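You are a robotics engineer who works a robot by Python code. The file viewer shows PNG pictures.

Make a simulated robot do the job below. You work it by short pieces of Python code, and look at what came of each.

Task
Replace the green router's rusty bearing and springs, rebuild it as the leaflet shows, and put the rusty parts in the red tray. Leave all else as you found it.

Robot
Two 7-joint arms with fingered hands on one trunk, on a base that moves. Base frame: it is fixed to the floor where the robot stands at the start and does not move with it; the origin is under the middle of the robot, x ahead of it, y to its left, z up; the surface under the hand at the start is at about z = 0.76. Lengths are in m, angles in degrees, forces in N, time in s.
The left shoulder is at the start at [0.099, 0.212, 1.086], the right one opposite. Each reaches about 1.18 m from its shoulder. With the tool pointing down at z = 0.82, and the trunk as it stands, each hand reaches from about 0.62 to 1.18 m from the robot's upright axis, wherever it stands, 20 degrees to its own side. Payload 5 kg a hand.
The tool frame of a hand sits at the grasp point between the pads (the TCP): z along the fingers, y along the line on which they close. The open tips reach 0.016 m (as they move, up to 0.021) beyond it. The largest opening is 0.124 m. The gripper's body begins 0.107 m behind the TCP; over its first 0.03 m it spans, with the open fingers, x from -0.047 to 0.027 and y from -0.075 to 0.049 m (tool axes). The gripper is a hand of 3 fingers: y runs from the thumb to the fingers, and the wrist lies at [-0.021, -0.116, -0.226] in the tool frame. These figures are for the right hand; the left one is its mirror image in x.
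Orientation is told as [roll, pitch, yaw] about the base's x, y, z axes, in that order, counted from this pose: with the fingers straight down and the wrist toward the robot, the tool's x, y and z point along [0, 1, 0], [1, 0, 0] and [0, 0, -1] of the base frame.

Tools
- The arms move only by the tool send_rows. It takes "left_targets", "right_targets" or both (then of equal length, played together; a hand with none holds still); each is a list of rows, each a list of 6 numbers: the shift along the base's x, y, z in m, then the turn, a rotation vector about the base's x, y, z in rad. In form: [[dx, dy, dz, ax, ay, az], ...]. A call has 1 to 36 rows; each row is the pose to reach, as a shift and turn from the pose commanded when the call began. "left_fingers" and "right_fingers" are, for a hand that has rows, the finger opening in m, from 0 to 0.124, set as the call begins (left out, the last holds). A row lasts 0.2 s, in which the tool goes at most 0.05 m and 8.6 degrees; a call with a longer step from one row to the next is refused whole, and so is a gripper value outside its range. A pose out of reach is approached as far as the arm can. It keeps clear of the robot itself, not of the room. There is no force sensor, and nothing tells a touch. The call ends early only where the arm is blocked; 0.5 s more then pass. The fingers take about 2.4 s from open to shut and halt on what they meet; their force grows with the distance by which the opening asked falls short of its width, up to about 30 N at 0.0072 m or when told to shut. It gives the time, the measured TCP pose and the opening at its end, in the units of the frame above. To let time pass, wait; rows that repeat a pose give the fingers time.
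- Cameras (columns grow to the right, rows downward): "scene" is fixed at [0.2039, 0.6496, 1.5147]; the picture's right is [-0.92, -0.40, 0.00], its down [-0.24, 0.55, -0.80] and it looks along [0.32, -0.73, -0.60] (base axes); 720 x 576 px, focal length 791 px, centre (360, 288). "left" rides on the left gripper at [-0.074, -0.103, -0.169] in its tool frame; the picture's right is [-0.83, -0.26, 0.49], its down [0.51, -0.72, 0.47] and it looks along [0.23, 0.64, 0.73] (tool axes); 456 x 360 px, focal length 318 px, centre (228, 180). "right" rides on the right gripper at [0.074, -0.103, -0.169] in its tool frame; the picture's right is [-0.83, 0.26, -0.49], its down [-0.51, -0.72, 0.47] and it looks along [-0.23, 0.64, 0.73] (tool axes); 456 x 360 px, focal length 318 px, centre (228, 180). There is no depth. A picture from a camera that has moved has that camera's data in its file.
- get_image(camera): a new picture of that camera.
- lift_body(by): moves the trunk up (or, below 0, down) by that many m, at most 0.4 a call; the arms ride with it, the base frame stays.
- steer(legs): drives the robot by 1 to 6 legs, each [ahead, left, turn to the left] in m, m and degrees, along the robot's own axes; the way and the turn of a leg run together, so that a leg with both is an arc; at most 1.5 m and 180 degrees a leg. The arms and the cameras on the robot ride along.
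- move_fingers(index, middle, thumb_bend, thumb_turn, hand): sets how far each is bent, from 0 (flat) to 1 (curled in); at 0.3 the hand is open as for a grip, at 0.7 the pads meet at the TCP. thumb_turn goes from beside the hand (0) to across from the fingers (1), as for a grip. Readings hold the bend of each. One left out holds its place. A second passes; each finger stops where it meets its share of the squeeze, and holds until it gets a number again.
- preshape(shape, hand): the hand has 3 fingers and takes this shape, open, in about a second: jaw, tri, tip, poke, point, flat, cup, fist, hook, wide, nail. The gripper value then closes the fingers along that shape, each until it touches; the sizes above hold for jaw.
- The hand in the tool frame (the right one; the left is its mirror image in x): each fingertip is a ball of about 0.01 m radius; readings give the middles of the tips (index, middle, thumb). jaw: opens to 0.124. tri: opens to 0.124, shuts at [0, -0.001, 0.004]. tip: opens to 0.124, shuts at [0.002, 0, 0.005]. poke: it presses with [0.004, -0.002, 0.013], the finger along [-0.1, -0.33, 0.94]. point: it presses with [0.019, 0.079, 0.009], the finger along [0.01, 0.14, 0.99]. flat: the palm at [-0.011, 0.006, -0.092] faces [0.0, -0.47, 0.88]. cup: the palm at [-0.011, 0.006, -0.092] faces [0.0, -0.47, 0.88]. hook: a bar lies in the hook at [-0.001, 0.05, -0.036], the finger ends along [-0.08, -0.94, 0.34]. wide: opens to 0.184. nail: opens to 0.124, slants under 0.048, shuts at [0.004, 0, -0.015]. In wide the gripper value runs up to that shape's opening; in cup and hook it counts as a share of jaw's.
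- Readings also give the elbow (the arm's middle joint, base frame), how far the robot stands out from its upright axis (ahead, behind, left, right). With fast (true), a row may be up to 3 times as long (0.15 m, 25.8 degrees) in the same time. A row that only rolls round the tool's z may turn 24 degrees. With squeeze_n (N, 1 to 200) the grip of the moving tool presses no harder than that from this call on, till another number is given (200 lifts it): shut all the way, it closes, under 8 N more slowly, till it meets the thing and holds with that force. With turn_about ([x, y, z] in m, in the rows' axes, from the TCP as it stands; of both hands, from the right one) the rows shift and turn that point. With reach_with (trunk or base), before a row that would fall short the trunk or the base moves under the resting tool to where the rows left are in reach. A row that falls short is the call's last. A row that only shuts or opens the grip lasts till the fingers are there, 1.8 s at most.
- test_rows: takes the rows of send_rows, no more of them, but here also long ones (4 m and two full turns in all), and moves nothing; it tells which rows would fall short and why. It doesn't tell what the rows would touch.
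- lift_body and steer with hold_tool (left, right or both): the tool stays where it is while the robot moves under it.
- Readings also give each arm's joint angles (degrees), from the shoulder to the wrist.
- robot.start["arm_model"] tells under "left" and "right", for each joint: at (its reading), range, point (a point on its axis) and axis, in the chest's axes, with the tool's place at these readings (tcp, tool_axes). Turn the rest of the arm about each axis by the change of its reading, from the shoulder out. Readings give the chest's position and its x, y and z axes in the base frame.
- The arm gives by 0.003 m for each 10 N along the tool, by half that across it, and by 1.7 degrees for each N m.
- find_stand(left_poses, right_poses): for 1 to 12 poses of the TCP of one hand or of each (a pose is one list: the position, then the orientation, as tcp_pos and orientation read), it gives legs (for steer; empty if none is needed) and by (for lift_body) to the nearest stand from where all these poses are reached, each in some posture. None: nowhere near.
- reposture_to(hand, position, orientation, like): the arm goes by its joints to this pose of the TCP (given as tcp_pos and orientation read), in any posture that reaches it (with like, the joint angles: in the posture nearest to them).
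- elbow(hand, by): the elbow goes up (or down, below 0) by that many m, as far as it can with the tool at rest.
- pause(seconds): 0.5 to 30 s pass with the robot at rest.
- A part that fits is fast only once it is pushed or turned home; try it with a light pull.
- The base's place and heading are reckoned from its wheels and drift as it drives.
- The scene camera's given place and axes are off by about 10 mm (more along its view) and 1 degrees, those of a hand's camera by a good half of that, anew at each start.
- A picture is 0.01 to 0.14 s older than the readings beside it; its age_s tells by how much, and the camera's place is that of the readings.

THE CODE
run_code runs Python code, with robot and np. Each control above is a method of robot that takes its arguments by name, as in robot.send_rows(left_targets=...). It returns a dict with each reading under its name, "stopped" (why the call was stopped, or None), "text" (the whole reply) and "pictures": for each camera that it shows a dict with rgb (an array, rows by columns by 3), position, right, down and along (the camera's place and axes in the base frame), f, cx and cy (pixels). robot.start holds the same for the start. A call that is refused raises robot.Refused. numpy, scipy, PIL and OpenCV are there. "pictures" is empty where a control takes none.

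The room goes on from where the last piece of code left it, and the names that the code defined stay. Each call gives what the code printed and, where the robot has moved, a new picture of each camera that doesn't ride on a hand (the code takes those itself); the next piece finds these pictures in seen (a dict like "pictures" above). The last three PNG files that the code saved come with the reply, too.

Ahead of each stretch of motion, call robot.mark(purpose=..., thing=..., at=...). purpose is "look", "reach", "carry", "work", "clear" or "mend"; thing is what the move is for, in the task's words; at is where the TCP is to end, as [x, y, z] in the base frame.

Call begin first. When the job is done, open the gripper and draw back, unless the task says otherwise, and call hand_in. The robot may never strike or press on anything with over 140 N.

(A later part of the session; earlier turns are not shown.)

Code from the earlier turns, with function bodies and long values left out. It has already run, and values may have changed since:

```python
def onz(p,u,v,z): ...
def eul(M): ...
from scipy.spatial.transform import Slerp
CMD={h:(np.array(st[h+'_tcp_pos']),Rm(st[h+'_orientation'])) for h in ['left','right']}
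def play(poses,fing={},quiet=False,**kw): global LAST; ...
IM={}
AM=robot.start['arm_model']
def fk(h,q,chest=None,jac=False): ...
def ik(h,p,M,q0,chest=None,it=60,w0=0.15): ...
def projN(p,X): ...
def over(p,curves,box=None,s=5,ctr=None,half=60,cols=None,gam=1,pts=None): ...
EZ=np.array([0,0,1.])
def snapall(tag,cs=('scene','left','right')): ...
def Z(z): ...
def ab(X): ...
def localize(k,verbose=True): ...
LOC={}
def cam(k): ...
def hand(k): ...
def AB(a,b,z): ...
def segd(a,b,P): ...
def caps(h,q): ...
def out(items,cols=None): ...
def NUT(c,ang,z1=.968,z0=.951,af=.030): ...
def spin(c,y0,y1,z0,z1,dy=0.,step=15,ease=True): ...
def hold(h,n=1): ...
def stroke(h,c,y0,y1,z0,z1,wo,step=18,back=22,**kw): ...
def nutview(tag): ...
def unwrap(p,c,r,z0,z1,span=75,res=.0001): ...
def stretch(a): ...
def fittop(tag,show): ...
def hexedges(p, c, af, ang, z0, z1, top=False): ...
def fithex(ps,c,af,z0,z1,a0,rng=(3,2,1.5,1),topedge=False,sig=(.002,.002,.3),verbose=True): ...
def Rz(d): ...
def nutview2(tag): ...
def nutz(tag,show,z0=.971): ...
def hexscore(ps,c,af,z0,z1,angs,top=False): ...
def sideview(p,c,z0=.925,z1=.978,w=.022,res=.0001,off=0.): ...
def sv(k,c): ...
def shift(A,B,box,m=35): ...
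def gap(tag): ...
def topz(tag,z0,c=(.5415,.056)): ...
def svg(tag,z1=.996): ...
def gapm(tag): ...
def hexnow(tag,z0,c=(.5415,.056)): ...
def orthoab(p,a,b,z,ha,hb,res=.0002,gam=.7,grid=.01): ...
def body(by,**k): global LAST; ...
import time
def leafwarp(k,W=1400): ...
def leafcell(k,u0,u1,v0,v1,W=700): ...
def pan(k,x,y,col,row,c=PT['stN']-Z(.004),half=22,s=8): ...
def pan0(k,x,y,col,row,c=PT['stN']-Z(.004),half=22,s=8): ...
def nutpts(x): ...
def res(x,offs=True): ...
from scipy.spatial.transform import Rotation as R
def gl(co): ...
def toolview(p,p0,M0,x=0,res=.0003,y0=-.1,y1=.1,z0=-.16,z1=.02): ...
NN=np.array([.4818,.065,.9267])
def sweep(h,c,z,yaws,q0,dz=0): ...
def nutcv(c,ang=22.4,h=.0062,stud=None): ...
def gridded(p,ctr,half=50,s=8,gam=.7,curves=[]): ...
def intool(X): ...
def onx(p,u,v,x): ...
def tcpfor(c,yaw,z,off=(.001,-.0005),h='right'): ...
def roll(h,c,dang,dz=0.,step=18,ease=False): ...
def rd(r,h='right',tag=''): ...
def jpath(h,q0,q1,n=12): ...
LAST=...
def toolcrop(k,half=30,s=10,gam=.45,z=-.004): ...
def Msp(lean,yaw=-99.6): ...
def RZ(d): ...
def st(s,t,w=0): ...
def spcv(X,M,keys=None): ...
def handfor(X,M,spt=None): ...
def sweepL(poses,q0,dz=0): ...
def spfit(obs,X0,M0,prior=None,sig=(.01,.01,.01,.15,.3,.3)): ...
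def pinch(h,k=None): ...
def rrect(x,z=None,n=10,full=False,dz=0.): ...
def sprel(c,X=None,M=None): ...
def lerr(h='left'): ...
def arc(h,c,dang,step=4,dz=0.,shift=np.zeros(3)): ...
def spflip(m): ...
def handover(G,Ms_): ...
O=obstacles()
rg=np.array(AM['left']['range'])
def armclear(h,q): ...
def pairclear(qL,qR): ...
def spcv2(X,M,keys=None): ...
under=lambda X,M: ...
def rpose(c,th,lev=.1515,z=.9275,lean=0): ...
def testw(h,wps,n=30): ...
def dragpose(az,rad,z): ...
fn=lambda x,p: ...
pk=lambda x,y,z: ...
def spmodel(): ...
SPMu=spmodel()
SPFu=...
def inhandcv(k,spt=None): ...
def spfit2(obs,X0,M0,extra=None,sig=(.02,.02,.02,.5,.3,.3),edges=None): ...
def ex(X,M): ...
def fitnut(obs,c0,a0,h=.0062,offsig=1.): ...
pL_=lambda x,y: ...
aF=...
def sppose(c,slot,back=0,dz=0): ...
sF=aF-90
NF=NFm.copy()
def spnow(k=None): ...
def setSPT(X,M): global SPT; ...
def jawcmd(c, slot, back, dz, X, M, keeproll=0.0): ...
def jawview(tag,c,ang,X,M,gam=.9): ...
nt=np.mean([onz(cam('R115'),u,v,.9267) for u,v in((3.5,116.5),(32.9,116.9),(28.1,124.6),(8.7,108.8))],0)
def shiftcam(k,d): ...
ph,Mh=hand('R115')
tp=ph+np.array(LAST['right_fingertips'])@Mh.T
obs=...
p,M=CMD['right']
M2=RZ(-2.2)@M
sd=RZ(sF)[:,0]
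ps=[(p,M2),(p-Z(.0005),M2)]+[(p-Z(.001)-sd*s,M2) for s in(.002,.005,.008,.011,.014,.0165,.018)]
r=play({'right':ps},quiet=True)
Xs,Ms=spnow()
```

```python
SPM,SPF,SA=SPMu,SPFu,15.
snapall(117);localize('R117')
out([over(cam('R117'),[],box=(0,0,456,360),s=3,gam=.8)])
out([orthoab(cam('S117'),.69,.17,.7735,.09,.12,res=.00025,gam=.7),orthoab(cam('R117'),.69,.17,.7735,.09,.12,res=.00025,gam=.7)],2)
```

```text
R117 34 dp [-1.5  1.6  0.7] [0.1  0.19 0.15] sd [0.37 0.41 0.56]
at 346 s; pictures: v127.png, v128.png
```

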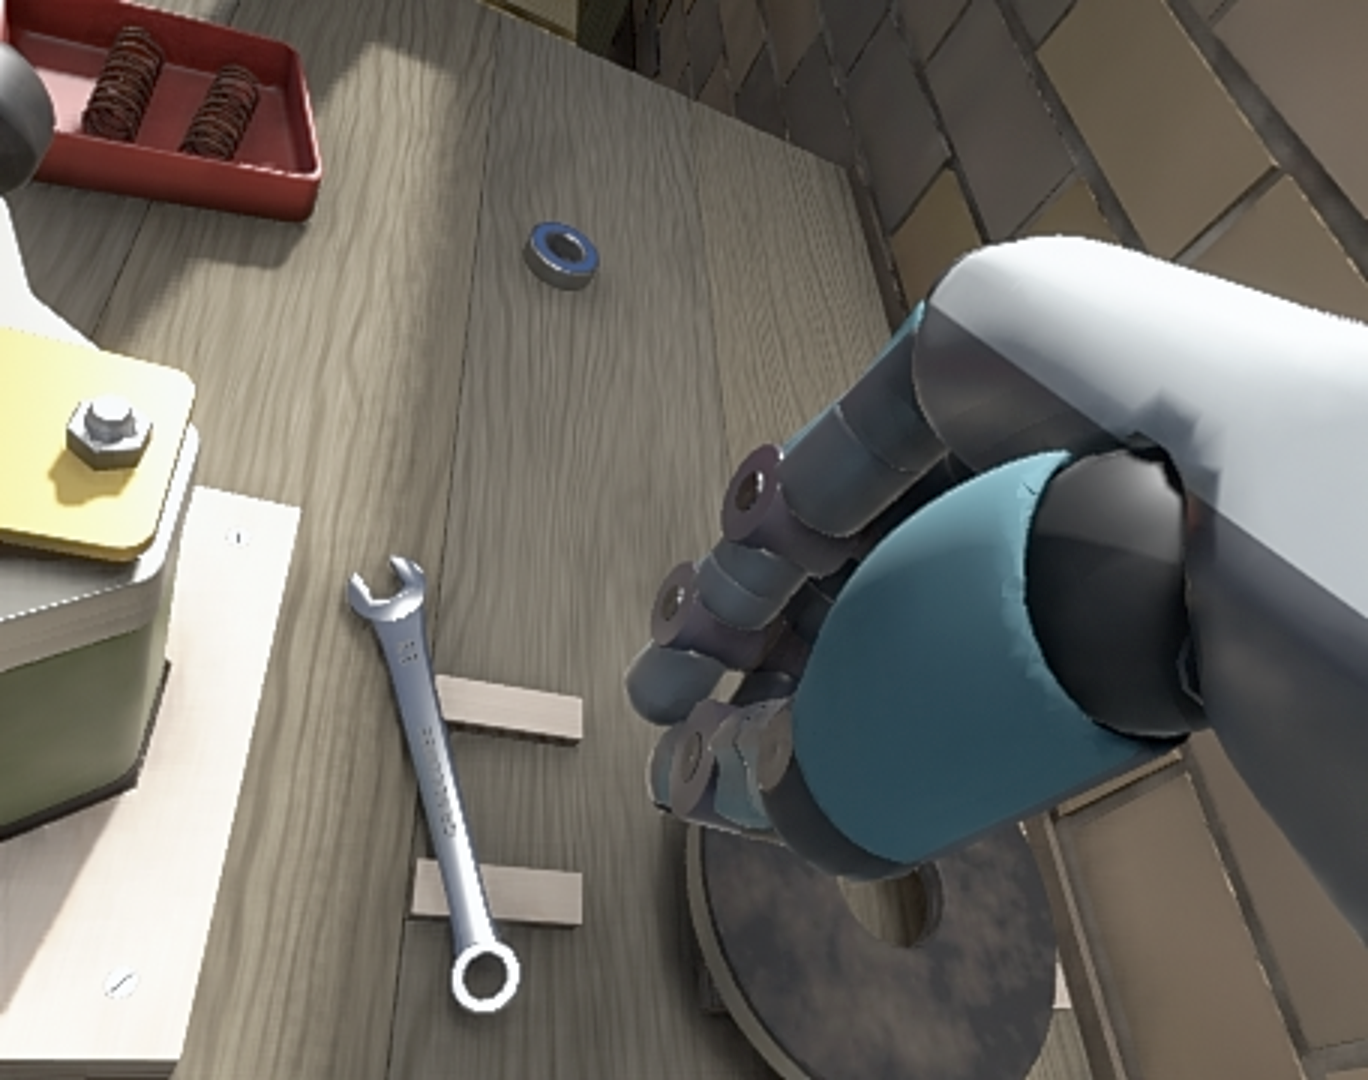

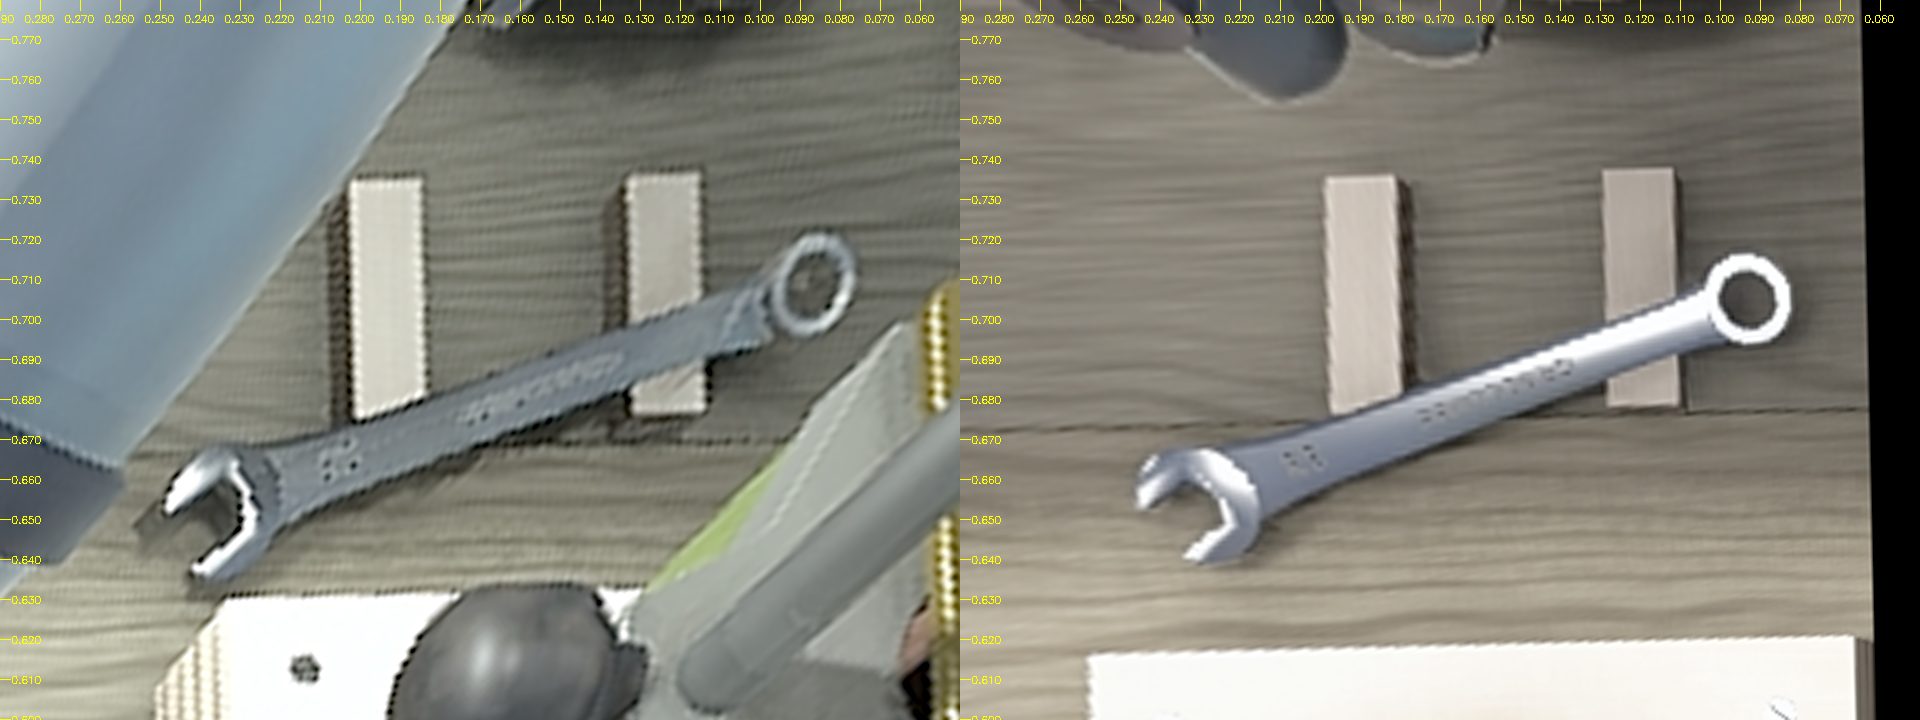

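```python
SPFu['n13']=np.array([.0315,.001,-.001])
k='R117';obs=[(k,'ring',485/3,975/3),(k,'apex',384/3,601/3,.8),(k,'tl',398/3,558/3,.8),(k,'tr',354/3,574/3,.8),(k,'n13',409/3,652/3,.8)]
for nm,a_,b_ in[('ring',.709,.0865),('apex',.6545,.2285),('tl',.6535,.2480),('tr',.6355,.2415),('n13',.6645,.2052)]:
    u,v=projN(cam('S117'),AB(a_,b_,.7735));obs.append(('S117',nm,u,v,.8))
Xs,Ms=spfit2(obs,AB(.653,.232,.768),RZ(-79.3),sig=(.02,.02,.02,.15,.3,.3))
for u in(0,.03,.05,.07,.08,.09,.12,.1495): print(u,ab(Xs+Ms@[u,0,0]).round(4))
out([over(cam('R117'),spcv(Xs,Ms),box=(100,170,220,350),s=5,gam=.8),over(cam('S117'),spcv(Xs,Ms),ctr=Xs+Ms@[.07,0,0],half=(50,56),s=8,gam=.7)],2)
G=Xs+Ms@[.078,0,.004]
for h,sx in(('left',1),('right',-1)):
  for lean in(-10,0,10,20):
    Mh_=Ms@np.diag([1,-1,-1.]);Mh_=R.from_rotvec(Mh_[:,1]*np.radians(lean)).as_matrix()@Mh_
    q=np.array(LAST[h+'_joint angles']);p0,M0_=fk(h,q);sl_=Slerp([0,1],R.from_matrix([M0_,Mh_]));pg=G+Mh_@[0,0,.015]
    for s in np.linspace(.1,1,10): q,e=ik(h,p0+(pg-p0)*s,sl_([s])[0].as_matrix(),q,it=40,w0=.08)
    print(h,lean,eul(Mh_).round(),q.round(),round(e,4),round(armclear(h,q),3))
```

```text
res [-0.3 -1.   4.4 -0.6 -3.2  0.6  0.9 -0.1 -1.2  1.4  0.1  0.5 -0.8 -0.7
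  2.2  0.8 -1.1 -1.1  0.9  0.1] sd [0.0004 0.0003 0.0006 0.0909 0.0103 0.0058]
X [0.6844 0.1125 0.771 ] roll,pitch,yaw [ 13.7  -3.  -80.8]
0 [0.6532 0.2331 0.771 ]
0.03 [0.6633 0.2048 0.7726]
0.05 [0.6699 0.186  0.7736]
0.07 [0.6766 0.1672 0.7747]
0.08 [0.6799 0.1578 0.7752]
0.09 [0.6833 0.1484 0.7758]
0.12 [0.6933 0.1201 0.7774]
0.1495 [0.7031 0.0924 0.7789]
left -10 [  -7.   14. -170.] [ 131.   14. -108.   64.  118.  -94. -120.] 0.0 0.009
left 0 [   3.   14. -170.] [ 128.   20. -101.   69.  116.  -91. -124.] 0.0 0.014
left 10 [  13.   14. -170.] [ 124.   24.  -93.   72.  114.  -89. -129.] 0.0 0.011
left 20 [  23.   14. -170.] [ 117.   27.  -83.   74.  112.  -88. -135.] 0.0 0.006
right -10 [  -7.   14. -170.] [ 128.   12. -101.   63.  116.  -95. -143.] 0.0 0.012
right 0 [   3.   14. -170.] [ 132.    7. -109.   62.  117.  -96. -138.] 0.0 0.008
right 10 [  13.   14. -170.] [ 134.    2. -115.   59.  117.  -98. -133.] 0.0 0.006
right 20 [  23.   14. -170.] [ 134.   -3. -120.   55.  117. -102. -129.] 0.0 0.005
at 346 s; pictures: v129.png
```

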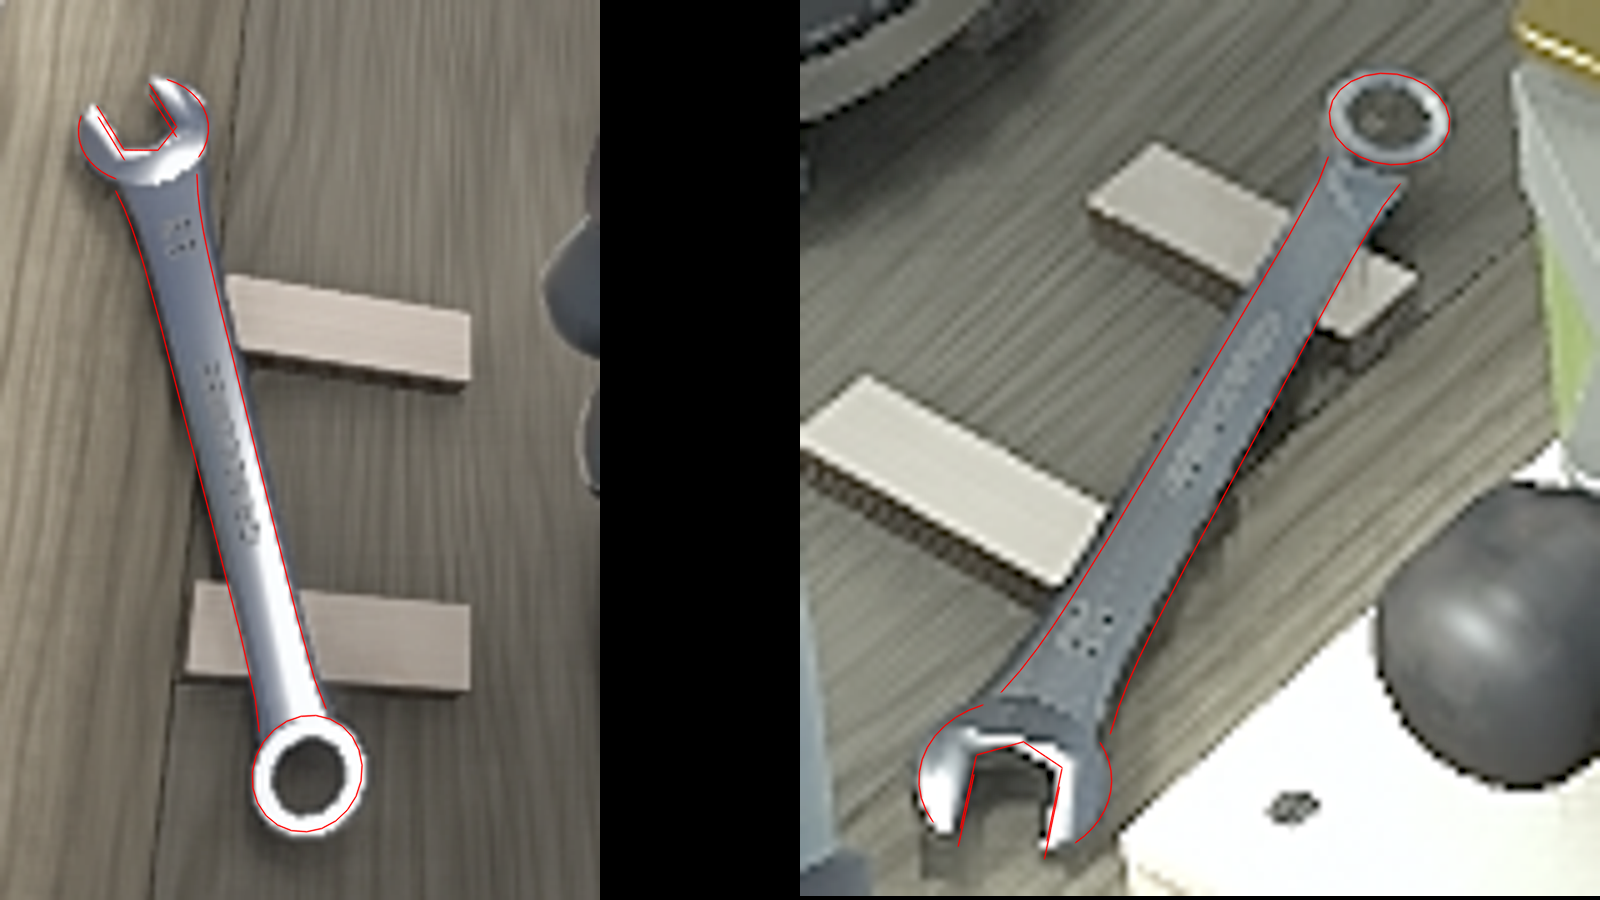

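```python
XsR,MsR=Xs.copy(),Ms.copy()
def Mpu(al):
    z=RZ(al)[:,0];y=-EZ;return np.c_[np.cross(y,z),y,z]
def pupose(h,c,th,al,z=.9237):
    M=Mpu(al);sx=1 if h=='right' else -1
    return np.r_[c[:2],z]+.1495*RZ(th)[:,0]-M@[sx*.001,-.001,.0045],M
def handclear(h,p,M):
    sx=1 if h=='right' else -1
    cs=[(p+M@[0,.04,-.09],p+M@[0,.04,-.035],.012),(p+M@[-.018*sx,.04,-.09],p+M@[-.018*sx,.036,-.035],.012),(p+M@[0,.04,-.035],p+M@[0,.012,.004],.011),(p+M@[0,-.045,-.11],p+M@[0,-.04,-.06],.02),(p+M@[0,-.04,-.06],p+M@[0,-.012,.004],.012)]
    return min(segd(a,b,P).min()-r for a,b,r in cs for P in O.values())
def pumap(h,c,ths,als,br,dz=0):
    print(h,'branch',br,'trunk',dz,'alpha',list(als))
    for th in ths:
        row=[]
        for al in als:
            p,M=pupose(h,c,th,al);bst=-99
            for q1,q2,q3 in((110,45,-60),(80,40,-40),(140,40,-90)):
                q0=[q1,q2,q3,110,100,-40,-120] if br<0 else [q1,q2,q3,110,-80,40,60]
                q,e=ik(h,p-Z(dz),M,q0,it=40,w0=.12)
                if e<.001 and q[5]*br>12 and min(segd(a+Z(dz),b+Z(dz),P).min()-r for _,a,b,r in caps(h,q) for P in O.values())>.01:
                    bst=max(bst,np.minimum(q-rg[:,0],rg[:,1]-q).min())
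                if bst>14: break
            row.append('  . ' if bst<3 else '  x ' if handclear(h,p,M)<.008 else '%3d '%bst)
        print('%5d'%th,''.join(row))
t0=time.time()
for br in(-1,1):
    pumap('right',NF,(20,0,-20,-40,-60,-75),range(-15,136,15),br)
    pumap('right',NN,(-85,-105,-125,-145,-165,-185),range(-15,136,15),br)
print(time.time()-t0)
```

```text
right branch -1 trunk 0 alpha [-15, 0, 15, 30, 45, 60, 75, 90, 105, 120, 135]
   20   .   .   .   .   .   .   .   .   .   .   . 
    0   .   .   .   .  35   .   .   .   .   .   . 
  -20   .   .   .  29  31   .   .   .   .   .   . 
  -40   .   .  23  24  28   .   .   .   .   .   . 
  -60   .   .   .  18  22   .   .   .   .   .   . 
  -75   .   .   .  12  17   .   .   .   .   .   . 
right branch -1 trunk 0 alpha [-15, 0, 15, 30, 45, 60, 75, 90, 105, 120, 135]
  -85   .   .   .   .   .   4   .   .   .   .   . 
 -105   .   .   .   .   .   .   .   .   .   .   . 
 -125   .   .   .   .   .   .   .   .   .   .   . 
 -145   .   .   .   .   .   .   .   .   .   .   . 
 -165   .   .   .   .   .   .   .   .   .   .   . 
 -185   5   .   .   .   .   .   .   .   .   .   . 
right branch 1 trunk 0 alpha [-15, 0, 15, 30, 45, 60, 75, 90, 105, 120, 135]
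   20   .   .   .   .   .  41  50  47  35  25   . 
    0   .   .   .   .  35  42  51  45  33   .   . 
  -20   .   .   .  28  33  39  49  43  32   .   . 
  -40   .   .  20  24  28  35  44  42  31  23   . 
  -60   .   .   .  18  22  29  38  42  31  24   . 
  -75   .   .   .  12  17  24  33  43  32  25  18 
right branch 1 trunk 0 alpha [-15, 0, 15, 30, 45, 60, 75, 90, 105, 120, 135]
  -85   .   .   .   .   .   4  12  21  30  29  24 
 -105   .   .   .   .   .   .   5  13  22  30  25 
 -125   .   .   .   .   .   .   .   6  14  22  27 
 -145   .   .   .   .   .   .   .   .   9  17  24 
 -165   .   .   .   .   .   .   .   .   5  14  21 
 -185   5   .   .   .   .   .   .   .   5  14   . 
30.893857717514038
at 346 s; pictures: none, as the robot has not moved
```

```python
import inspect, time
cs=snapall(118)
print([type(c) for c in cs])
from PIL import Image
for k in ['S118','L118','R118']:
    im=IM[k]['rgb']; print(k,im.shape)
out([IM['S118']['rgb'].repeat(2,0).repeat(2,1)])
out([IM['L118']['rgb'].repeat(2,0).repeat(2,1),IM['R118']['rgb'].repeat(2,0).repeat(2,1)],2)
print(LAST['text'])
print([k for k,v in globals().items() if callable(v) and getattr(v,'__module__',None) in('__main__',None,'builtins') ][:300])
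```

```text
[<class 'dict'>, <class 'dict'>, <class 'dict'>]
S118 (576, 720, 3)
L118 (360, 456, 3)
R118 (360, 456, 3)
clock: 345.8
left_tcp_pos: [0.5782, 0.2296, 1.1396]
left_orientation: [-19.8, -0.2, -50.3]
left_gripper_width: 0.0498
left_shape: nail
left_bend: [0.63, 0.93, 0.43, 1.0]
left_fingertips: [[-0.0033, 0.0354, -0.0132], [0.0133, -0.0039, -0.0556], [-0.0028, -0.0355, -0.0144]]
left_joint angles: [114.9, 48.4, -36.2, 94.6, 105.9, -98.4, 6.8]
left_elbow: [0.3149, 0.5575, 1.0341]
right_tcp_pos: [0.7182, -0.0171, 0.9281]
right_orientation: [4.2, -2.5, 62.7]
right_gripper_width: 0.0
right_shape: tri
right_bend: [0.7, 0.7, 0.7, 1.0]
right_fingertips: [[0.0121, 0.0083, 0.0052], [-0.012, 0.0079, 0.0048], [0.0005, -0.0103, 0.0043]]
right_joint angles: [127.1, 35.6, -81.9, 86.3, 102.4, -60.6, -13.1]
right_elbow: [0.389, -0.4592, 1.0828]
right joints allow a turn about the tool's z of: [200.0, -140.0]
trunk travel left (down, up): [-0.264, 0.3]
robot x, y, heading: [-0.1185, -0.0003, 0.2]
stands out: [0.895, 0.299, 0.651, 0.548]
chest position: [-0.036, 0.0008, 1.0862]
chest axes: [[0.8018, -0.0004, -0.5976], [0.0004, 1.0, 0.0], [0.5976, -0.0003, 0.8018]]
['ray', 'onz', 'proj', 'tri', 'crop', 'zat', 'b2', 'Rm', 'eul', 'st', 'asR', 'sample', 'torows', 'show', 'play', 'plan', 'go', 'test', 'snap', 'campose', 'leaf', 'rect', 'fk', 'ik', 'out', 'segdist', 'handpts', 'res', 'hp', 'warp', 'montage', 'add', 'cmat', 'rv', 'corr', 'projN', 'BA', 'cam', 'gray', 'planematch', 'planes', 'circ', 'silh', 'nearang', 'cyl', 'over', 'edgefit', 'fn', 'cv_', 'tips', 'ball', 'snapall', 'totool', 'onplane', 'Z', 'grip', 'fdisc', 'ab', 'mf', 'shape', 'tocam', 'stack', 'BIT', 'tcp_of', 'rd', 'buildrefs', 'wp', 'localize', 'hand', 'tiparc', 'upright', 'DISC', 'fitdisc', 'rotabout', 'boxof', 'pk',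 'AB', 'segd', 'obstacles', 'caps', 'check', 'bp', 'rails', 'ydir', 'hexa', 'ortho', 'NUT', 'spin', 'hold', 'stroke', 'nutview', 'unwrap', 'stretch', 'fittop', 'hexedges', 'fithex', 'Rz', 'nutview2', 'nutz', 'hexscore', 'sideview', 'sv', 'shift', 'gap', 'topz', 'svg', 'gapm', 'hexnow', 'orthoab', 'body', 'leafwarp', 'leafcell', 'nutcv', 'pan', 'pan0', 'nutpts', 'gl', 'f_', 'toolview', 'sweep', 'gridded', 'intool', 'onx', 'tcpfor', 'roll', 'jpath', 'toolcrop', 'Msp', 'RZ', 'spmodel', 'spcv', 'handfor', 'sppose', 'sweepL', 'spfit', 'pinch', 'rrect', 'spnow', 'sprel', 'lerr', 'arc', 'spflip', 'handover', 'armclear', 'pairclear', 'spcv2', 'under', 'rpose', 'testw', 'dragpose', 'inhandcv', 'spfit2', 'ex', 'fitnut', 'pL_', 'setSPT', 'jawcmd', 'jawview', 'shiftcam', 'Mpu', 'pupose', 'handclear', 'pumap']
at 346 s; pictures: v130.png, v131.png
```

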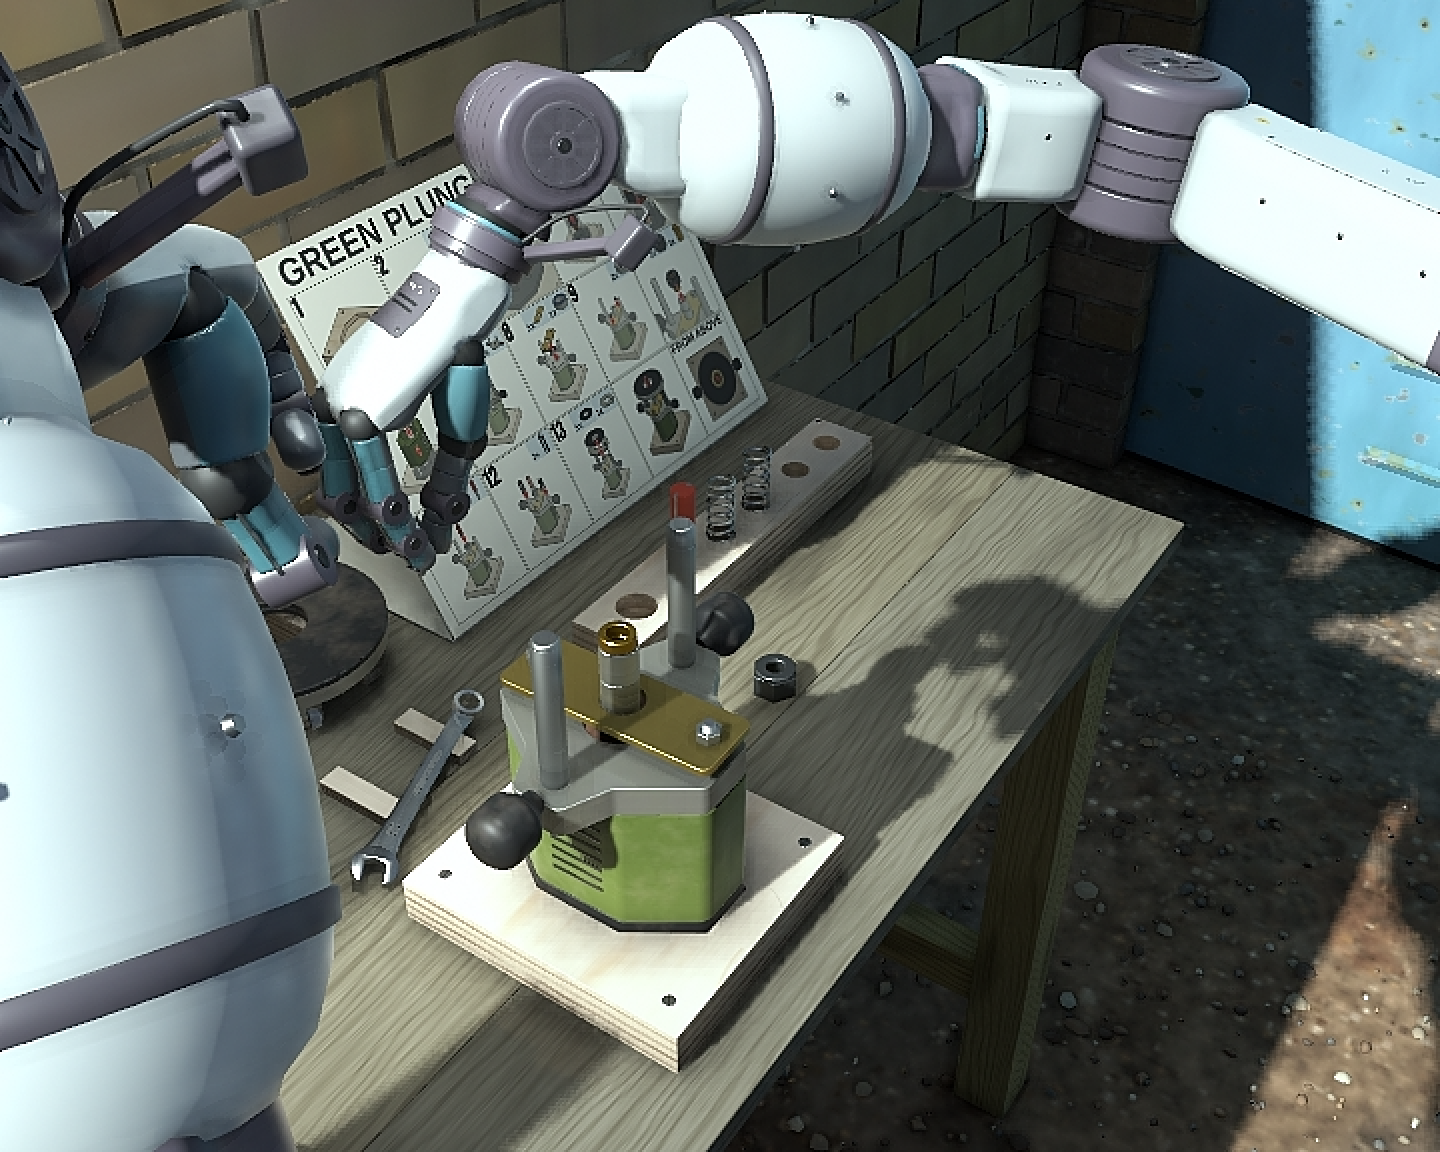

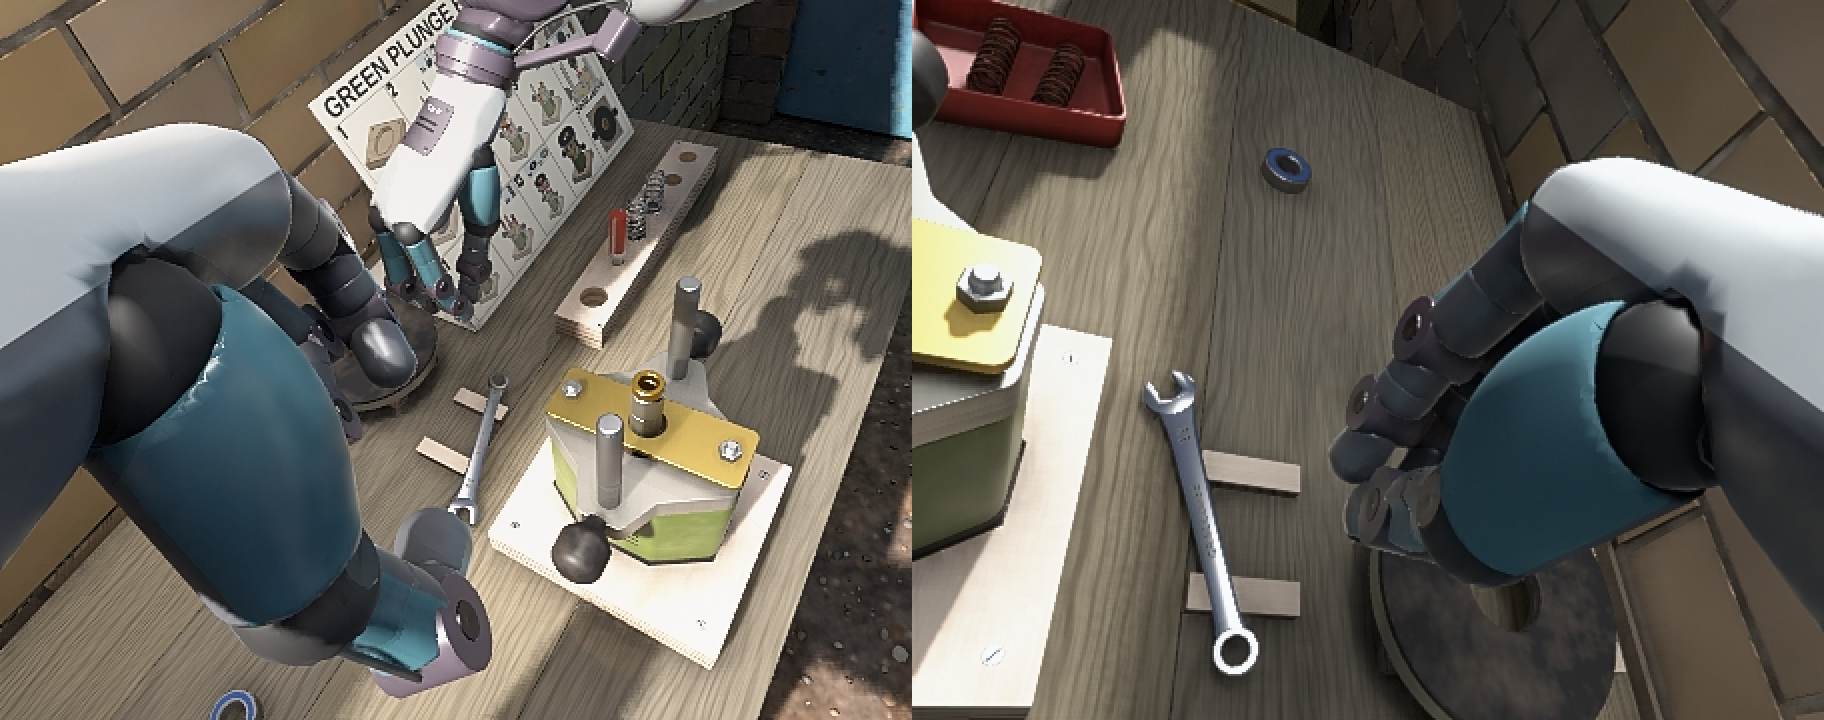

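```python
seenclk=set()
for k,v in IM.items():
    l=v.get('last') if isinstance(v,dict) else None
    if not l or l['clock'] in seenclk or l['clock']<235: continue
    seenclk.add(l['clock'])
    print(k,l['clock'],'| L',l.get('left_shape'),l['left_tcp_pos'],l['left_orientation'],l['left_gripper_width'],l['left_bend'],l['left_fingertips'][0],l['left_fingertips'][2],'| R',l.get('right_shape'),l['right_tcp_pos'],l['right_orientation'],l['right_gripper_width'])
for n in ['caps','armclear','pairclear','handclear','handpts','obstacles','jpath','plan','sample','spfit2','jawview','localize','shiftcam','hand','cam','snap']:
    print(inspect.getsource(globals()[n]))
print(AM['right']['range'],AM['left']['range'])
```

```text
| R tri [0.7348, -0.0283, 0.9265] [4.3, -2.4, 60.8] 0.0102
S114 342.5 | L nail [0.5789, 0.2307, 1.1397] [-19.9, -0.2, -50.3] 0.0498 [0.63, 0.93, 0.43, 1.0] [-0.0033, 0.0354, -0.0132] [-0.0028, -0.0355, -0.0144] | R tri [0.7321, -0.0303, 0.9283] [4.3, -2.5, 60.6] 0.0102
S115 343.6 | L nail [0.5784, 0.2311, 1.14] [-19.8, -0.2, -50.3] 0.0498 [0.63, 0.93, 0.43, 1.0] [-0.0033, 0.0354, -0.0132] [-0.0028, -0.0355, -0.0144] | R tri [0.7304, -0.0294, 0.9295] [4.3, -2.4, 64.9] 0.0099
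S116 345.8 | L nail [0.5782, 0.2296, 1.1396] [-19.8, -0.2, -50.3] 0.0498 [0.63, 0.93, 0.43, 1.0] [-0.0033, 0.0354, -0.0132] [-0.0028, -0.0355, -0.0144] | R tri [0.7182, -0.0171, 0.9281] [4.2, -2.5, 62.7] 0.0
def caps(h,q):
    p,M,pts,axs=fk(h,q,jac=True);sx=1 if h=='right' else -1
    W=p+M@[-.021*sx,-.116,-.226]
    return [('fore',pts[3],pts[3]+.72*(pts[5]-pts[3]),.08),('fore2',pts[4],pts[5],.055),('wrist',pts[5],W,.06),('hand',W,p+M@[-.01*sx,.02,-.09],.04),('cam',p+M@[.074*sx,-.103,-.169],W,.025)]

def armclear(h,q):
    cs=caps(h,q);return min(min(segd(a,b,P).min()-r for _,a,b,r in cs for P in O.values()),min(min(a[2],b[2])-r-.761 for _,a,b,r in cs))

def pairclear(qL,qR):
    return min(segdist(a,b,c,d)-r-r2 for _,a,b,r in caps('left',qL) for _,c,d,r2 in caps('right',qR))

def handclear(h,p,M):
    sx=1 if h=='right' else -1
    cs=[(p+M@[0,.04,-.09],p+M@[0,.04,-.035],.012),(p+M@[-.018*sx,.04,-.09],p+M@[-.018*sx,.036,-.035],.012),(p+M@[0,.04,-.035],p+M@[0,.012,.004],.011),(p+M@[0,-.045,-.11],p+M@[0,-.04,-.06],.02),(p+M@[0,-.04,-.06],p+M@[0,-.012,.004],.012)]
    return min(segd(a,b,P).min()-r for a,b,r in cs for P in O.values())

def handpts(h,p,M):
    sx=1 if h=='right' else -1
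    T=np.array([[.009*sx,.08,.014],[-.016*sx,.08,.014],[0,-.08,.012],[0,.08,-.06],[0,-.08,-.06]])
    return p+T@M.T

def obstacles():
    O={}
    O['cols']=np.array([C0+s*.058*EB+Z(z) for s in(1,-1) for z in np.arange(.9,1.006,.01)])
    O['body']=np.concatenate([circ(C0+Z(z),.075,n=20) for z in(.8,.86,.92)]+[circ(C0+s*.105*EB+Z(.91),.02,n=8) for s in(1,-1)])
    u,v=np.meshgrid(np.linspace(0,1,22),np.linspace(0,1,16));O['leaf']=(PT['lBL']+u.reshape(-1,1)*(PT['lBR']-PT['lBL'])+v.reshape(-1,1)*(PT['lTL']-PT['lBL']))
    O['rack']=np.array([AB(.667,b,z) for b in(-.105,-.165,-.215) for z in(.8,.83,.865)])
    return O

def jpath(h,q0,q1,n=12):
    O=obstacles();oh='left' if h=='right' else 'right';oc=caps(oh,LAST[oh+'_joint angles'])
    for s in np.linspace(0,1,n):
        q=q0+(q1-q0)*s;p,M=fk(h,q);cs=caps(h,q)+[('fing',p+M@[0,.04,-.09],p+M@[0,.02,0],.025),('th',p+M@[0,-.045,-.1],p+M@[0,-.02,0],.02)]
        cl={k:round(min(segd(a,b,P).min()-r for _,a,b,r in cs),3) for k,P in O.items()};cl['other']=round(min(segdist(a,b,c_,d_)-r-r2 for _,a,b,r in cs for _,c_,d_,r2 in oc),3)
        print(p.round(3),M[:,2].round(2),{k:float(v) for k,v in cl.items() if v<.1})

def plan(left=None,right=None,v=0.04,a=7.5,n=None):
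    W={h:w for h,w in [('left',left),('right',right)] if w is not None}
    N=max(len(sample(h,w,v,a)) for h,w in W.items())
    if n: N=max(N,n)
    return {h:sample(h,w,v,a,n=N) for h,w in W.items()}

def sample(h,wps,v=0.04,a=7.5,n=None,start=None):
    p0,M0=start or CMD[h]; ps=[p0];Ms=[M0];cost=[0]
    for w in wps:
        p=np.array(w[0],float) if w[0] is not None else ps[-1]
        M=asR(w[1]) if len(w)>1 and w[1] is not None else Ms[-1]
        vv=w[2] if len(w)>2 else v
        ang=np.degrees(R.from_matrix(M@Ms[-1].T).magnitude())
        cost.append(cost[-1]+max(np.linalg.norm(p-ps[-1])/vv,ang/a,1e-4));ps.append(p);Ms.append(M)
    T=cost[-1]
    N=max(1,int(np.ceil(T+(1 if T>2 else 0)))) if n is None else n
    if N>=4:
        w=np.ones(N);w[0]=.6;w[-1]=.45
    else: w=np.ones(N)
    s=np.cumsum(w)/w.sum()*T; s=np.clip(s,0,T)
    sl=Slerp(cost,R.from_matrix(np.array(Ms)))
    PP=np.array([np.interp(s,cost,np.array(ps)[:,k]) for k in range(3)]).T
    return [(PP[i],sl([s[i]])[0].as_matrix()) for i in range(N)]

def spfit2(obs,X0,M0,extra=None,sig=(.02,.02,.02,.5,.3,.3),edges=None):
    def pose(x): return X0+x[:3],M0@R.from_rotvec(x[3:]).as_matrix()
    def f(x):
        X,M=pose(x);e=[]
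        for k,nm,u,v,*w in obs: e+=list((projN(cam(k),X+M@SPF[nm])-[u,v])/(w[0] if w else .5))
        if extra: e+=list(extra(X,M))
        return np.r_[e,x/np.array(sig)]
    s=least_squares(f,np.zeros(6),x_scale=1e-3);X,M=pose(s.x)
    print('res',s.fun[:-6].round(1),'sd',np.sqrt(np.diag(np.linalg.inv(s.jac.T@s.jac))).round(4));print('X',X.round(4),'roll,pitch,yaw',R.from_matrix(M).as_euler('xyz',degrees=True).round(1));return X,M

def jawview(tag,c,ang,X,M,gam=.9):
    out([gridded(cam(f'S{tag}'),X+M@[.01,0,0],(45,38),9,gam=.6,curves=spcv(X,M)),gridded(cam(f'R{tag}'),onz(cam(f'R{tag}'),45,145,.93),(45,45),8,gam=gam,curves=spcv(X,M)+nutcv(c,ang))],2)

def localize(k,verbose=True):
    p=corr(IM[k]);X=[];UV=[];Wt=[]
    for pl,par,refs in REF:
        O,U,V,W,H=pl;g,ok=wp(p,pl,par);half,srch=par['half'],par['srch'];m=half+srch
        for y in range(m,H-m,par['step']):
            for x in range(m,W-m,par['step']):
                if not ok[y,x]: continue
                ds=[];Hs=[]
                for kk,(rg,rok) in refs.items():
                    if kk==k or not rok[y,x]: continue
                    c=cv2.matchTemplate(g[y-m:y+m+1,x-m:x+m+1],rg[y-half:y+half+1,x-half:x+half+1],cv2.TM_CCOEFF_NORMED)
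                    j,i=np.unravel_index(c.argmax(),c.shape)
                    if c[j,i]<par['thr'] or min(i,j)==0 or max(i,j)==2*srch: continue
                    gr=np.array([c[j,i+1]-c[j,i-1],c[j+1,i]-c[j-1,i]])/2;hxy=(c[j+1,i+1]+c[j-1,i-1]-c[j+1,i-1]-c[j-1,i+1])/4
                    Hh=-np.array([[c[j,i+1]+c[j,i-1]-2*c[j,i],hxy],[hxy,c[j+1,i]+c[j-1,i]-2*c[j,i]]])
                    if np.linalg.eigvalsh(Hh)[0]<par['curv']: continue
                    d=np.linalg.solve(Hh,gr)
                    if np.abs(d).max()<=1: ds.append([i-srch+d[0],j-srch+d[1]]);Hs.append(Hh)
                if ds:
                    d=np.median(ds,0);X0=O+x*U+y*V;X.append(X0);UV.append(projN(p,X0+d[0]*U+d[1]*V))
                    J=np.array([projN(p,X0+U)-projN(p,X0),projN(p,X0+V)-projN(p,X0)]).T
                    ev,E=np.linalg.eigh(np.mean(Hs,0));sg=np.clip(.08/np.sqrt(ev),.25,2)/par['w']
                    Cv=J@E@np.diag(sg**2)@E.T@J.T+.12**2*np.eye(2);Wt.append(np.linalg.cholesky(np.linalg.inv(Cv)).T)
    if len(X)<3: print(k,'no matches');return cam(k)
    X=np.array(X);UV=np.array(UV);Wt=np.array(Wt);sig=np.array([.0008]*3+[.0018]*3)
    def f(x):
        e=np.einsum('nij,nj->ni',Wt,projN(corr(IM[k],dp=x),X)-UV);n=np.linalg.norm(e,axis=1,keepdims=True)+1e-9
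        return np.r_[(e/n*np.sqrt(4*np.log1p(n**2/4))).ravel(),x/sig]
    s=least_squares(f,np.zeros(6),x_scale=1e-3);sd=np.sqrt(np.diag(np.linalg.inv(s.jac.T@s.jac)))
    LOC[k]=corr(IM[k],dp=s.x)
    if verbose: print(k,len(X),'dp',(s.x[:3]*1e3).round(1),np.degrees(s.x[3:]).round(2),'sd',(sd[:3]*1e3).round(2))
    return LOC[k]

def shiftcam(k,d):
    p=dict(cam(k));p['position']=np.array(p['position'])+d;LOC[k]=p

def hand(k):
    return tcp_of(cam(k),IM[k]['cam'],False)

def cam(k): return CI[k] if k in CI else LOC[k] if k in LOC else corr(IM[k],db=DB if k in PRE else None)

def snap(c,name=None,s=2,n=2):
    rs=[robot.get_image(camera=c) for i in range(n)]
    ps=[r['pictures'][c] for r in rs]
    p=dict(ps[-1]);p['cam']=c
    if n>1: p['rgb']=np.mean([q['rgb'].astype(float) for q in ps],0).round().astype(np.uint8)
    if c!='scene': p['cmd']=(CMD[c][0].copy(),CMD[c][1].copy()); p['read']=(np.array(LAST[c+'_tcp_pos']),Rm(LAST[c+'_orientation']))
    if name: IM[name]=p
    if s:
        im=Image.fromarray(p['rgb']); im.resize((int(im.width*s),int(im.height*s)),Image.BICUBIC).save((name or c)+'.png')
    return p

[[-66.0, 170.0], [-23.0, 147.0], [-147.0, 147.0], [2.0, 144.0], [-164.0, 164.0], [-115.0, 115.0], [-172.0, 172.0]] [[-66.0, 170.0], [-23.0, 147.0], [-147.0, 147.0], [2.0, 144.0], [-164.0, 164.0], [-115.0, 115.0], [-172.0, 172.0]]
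at 346 s; pictures: none, as the robot has not moved
```

```python
seenclk=set()
for k,v in IM.items():
    l=v.get('last') if isinstance(v,dict) else None
    if not l or l['clock'] in seenclk or l['clock']<235: continue
    seenclk.add(l['clock'])
    if l['clock']<305: print(k,l['clock'],'L',l.get('left_shape'),l['left_tcp_pos'],l['left_orientation'],l['left_gripper_width'],l['left_bend'],l['left_fingertips'][0],l['left_fingertips'][2])
    else: print(k,l['clock'],'R',l.get('right_shape'),l['right_tcp_pos'],l['right_orientation'],l['right_gripper_width'],l['right_fingertips'])
```

```text
S70 236.6 L fingers [0.5877, 0.2341, 1.008] [-0.2, -36.0, -76.0] 0.0692 [0.5, 0.0, 0.51, 0.95] [-0.0085, 0.041, 0.005] [-0.01, -0.0435, 0.0042]
R71 239.1 L fingers [0.5875, 0.2341, 1.0081] [-0.4, -35.8, -75.9] 0.0692 [0.5, 0.0, 0.51, 0.95] [-0.0085, 0.041, 0.005] [-0.01, -0.0435, 0.0042]
S72 241.2 L fingers [0.5879, 0.2341, 1.0082] [-0.3, -35.9, -75.9] 0.0692 [0.5, 0.0, 0.51, 0.95] [-0.0085, 0.041, 0.005] [-0.01, -0.0435, 0.0042]
R73 244.4 L fingers [0.5879, 0.2336, 1.0082] [-0.1, -36.0, -76.0] 0.0692 [0.5, 0.0, 0.51, 0.95] [-0.0085, 0.041, 0.005] [-0.01, -0.0435, 0.0042]
R74 245.7 L fingers [0.5876, 0.2337, 1.0085] [-0.1, -36.1, -76.0] 0.0692 [0.5, 0.0, 0.51, 0.95] [-0.0085, 0.041, 0.005] [-0.01, -0.0435, 0.0042]
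R75 247.4 L fingers [0.5876, 0.2337, 1.0085] [-0.1, -36.1, -76.0] 0.0692 [0.5, 0.0, 0.51, 0.95] [-0.0085, 0.041, 0.005] [-0.01, -0.0435, 0.0042]
S76 255.2 L nail [0.8874, 0.1335, 0.8121] [-0.1, -0.2, -99.6] 0.0239 [0.72, 0.93, 0.5, 1.0] [-0.0051, 0.0223, -0.014] [-0.0028, -0.023, -0.0166]
S79 258.6 L nail [0.8875, 0.1339, 0.8123] [-0.2, -0.2, -99.6] 0.0239 [0.72, 0.93, 0.5, 1.0] [-0.0051, 0.0223, -0.014] [-0.0028, -0.023, -0.0166]
S80 261.3 L nail [0.8878, 0.1339, 0.8119] [-0.2, -0.2, -99.6] 0.0239 [0.72, 0.93, 0.5, 1.0] [-0.0051, 0.0223, -0.014] [-0.0028, -0.023, -0.0166]
S81 263.5 L nail [0.8873, 0.1338, 0.8124] [-0.2, -0.2, -99.6] 0.0239 [0.72, 0.93, 0.5, 1.0] [-0.0051, 0.0223, -0.014] [-0.0028, -0.023, -0.0166]
S82 264.6 L nail [0.8861, 0.1324, 0.8141] [-0.1, -0.2, -99.6] 0.0239 [0.72, 0.93, 0.5, 1.0] [-0.0051, 0.0223, -0.014] [-0.0028, -0.023, -0.0166]
S83 268.2 L nail [0.8857, 0.1325, 0.8143] [-0.1, -0.2, -99.6] 0.0239 [0.72, 0.93, 0.5, 1.0] [-0.0051, 0.0223, -0.014] [-0.0028, -0.023, -0.0166]
S84 281.3 L nail [0.8871, 0.133, 0.8131] [-0.2, -0.2, -99.6] 0.0239 [0.72, 0.93, 0.5, 1.0] [-0.0051, 0.0223, -0.014] [-0.0028, -0.023, -0.0166]
S85 284.3 L nail [0.8872, 0.1331, 0.813] [-0.2, -0.2, -99.6] 0.0239 [0.72, 0.93, 0.5, 1.0] [-0.0051, 0.0223, -0.014] [-0.0028, -0.023, -0.0166]
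S86 285.5 L nail [0.887, 0.1326, 0.8134] [-0.2, -0.2, -99.6] 0.0239 [0.72, 0.93, 0.5, 1.0] [-0.0051, 0.0223, -0.014] [-0.0028, -0.023, -0.0166]
S87 289.2 L nail [0.8873, 0.1334, 0.813] [-0.2, -0.3, -99.6] 0.0239 [0.72, 0.93, 0.5, 1.0] [-0.0051, 0.0223, -0.014] [-0.0028, -0.023, -0.0166]
S88 291.6 L nail [0.8951, 0.1319, 0.7756] [8.1, 0.2, -99.7] 0.0239 [0.72, 0.93, 0.5, 1.0] [-0.0051, 0.0223, -0.014] [-0.0028, -0.023, -0.0166]
L89 293.1 L nail [0.8942, 0.1322, 0.7572] [8.1, 0.2, -99.7] 0.024 [0.72, 0.93, 0.5, 1.0] [-0.0051, 0.0223, -0.014] [-0.0028, -0.023, -0.0166]
L90 295.7 L nail [0.8927, 0.1318, 0.7562] [8.1, 0.2, -99.7] 0.0077 [0.74, 0.97, 0.5, 1.0] [-0.0059, 0.0119, -0.0149] [-0.0028, -0.0155, -0.0158]
L91 296.6 L nail [0.8929, 0.1339, 0.7574] [8.0, 0.2, -99.7] 0.0056 [0.74, 1.0, 0.5, 1.0] [-0.0057, 0.0127, -0.0137] [-0.0028, -0.0155, -0.0158]
L92 297.8 L nail [0.8933, 0.1332, 0.7795] [8.1, 0.2, -99.7] 0.0033 [0.75, 1.0, 0.5, 1.0] [-0.0062, 0.0108, -0.0136] [-0.0024, -0.0152, -0.0154]
S93 301.1 L nail [0.7003, 0.0188, 0.9309] [8.1, 0.3, -111.4] 0.0038 [0.75, 0.96, 0.5, 1.0] [-0.006, 0.0101, -0.0141] [-0.0024, -0.0152, -0.0154]
S94 303.3 L nail [0.7012, 0.0186, 0.9309] [8.0, 0.3, -111.4] 0.0038 [0.75, 0.96, 0.5, 1.0] [-0.006, 0.0101, -0.0141] [-0.0024, -0.0152, -0.0154]
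S95 304.7 L nail [0.6863, 0.0147, 0.9189] [-1.7, 0.3, -115.0] 0.0038 [0.75, 0.96, 0.5, 1.0] [-0.006, 0.0101, -0.0141] [-0.0024, -0.0152, -0.0154]
S96 306.4 R nail [0.4907, -0.0753, 1.0302] [0.1, -20.1, 65.0] 0.0248 [[0.0055, 0.0216, -0.0158], [-0.0128, -0.0046, -0.0571], [0.004, -0.0225, -0.0166]]
S97 307.7 R nail [0.49, -0.0752, 1.0306] [0.0, -20.0, 64.9] 0.0248 [[0.0055, 0.0216, -0.0158], [-0.0128, -0.0046, -0.0571], [0.004, -0.0225, -0.0166]]
S98 309.8 R nail [0.4888, -0.075, 1.0296] [0.1, -20.0, 64.9] 0.0248 [[0.0055, 0.0216, -0.0158], [-0.0128, -0.0046, -0.0571], [0.004, -0.0225, -0.0166]]
S99 315.9 R tip [0.6624, 0.0663, 0.8306] [0.0, 0.1, 104.7] 0.0324 [[0.0018, 0.0269, 0.0053], [-0.0118, -0.004, -0.0549], [0.0, -0.0286, 0.0039]]
S100 317.6 R tip [0.6659, 0.0645, 0.7992] [0.0, 0.0, 104.7] 0.0276 [[0.0019, 0.0224, 0.0046], [-0.0125, -0.0045, -0.0574], [-0.0002, -0.0248, 0.0027]]
S101 319.7 R tip [0.6655, 0.0634, 0.7964] [0.0, 0.0, 104.7] 0.0162 [[0.0041, 0.0068, 0.0014], [-0.0128, -0.0039, -0.0639], [-0.0013, -0.0071, -0.0002]]
S102 321.3 R tip [0.6663, 0.0625, 0.8081] [0.0, 0.1, 104.7] 0.0001 [[0.0037, 0.0068, 0.0054], [-0.0129, -0.0062, -0.0649], [-0.0016, -0.0055, 0.0032]]
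S103 323.6 R tip [0.6578, 0.0269, 0.8109] [0.1, -0.1, 110.0] 0.027 [[0.0021, 0.0233, 0.0043], [-0.0126, -0.0052, -0.0568], [0.0005, -0.0246, 0.0037]]
S104 325.1 R tip [0.6757, 0.0182, 0.8091] [0.1, -0.4, 117.6] 0.0295 [[0.0012, 0.0243, 0.005], [-0.0126, -0.0052, -0.0568], [0.0005, -0.0246, 0.0037]]
S105 327.2 R tip [0.694, 0.0258, 0.8381] [0.3, -0.1, 121.7] 0.0273 [[0.0017, 0.0234, 0.0053], [-0.0126, -0.0052, -0.0568], [0.0005, -0.0246, 0.0037]]
S106 331.7 R tri [0.6722, 0.0416, 0.8148] [0.2, -0.1, 122.8] 0.0271 [[0.0125, 0.0226, 0.005], [-0.0126, 0.0229, 0.0048], [0.0006, -0.0239, 0.0031]]
S107 332.9 R tri [0.6745, 0.0405, 0.7979] [0.2, -0.1, 122.8] 0.0271 [[0.0125, 0.0226, 0.005], [-0.0126, 0.0229, 0.0048], [0.0006, -0.0239, 0.0031]]
S108 334.2 R tri [0.6746, 0.0404, 0.7974] [0.2, -0.1, 122.7] 0.0125 [[0.0122, 0.0133, 0.0051], [-0.0124, 0.0176, 0.0055], [0.0002, -0.0177, 0.004]]
R109 335.0 R tri [0.6746, 0.0404, 0.7974] [0.2, -0.1, 122.8] 0.0103 [[0.0123, 0.0116, 0.0041], [-0.0129, 0.0159, 0.0052], [0.0011, -0.0154, 0.0031]]
S110 336.1 R tri [0.6757, 0.0391, 0.8121] [0.1, -0.1, 122.7] 0.01 [[0.0123, 0.0116, 0.0041], [-0.0119, 0.0165, 0.0047], [0.0007, -0.0147, 0.0027]]
S111 337.0 R tri [0.6754, 0.0406, 0.8285] [0.1, -0.1, 122.8] 0.0101 [[0.0123, 0.0116, 0.0041], [-0.0119, 0.0165, 0.0047], [0.0007, -0.0147, 0.0027]]
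S112 340.5 R tri [0.7407, -0.0361, 0.9365] [4.6, -0.6, 61.8] 0.0103 [[0.0123, 0.0116, 0.0041], [-0.0119, 0.0165, 0.0047], [0.0007, -0.0147, 0.0027]]
S113 341.8 R tri [0.7348, -0.0283, 0.9265] [4.3, -2.4, 60.8] 0.0102 [[0.0123, 0.0116, 0.0041], [-0.0136, 0.0152, 0.004], [0.0002, -0.0159, 0.0029]]
S114 342.5 R tri [0.7321, -0.0303, 0.9283] [4.3, -2.5, 60.6] 0.0102 [[0.0123, 0.0116, 0.0041], [-0.0136, 0.0152, 0.004], [0.0008, -0.0157, 0.0026]]
S115 343.6 R tri [0.7304, -0.0294, 0.9295] [4.3, -2.4, 64.9] 0.0099 [[0.0123, 0.0116, 0.0041], [-0.0126, 0.0148, 0.0037], [0.0008, -0.0157, 0.0026]]
S116 345.8 R tri [0.7182, -0.0171, 0.9281] [4.2, -2.5, 62.7] 0.0 [[0.0121, 0.0083, 0.0052], [-0.012, 0.0079, 0.0048], [0.0005, -0.0103, 0.0043]]
at 346 s; pictures: none, as the robot has not moved
```

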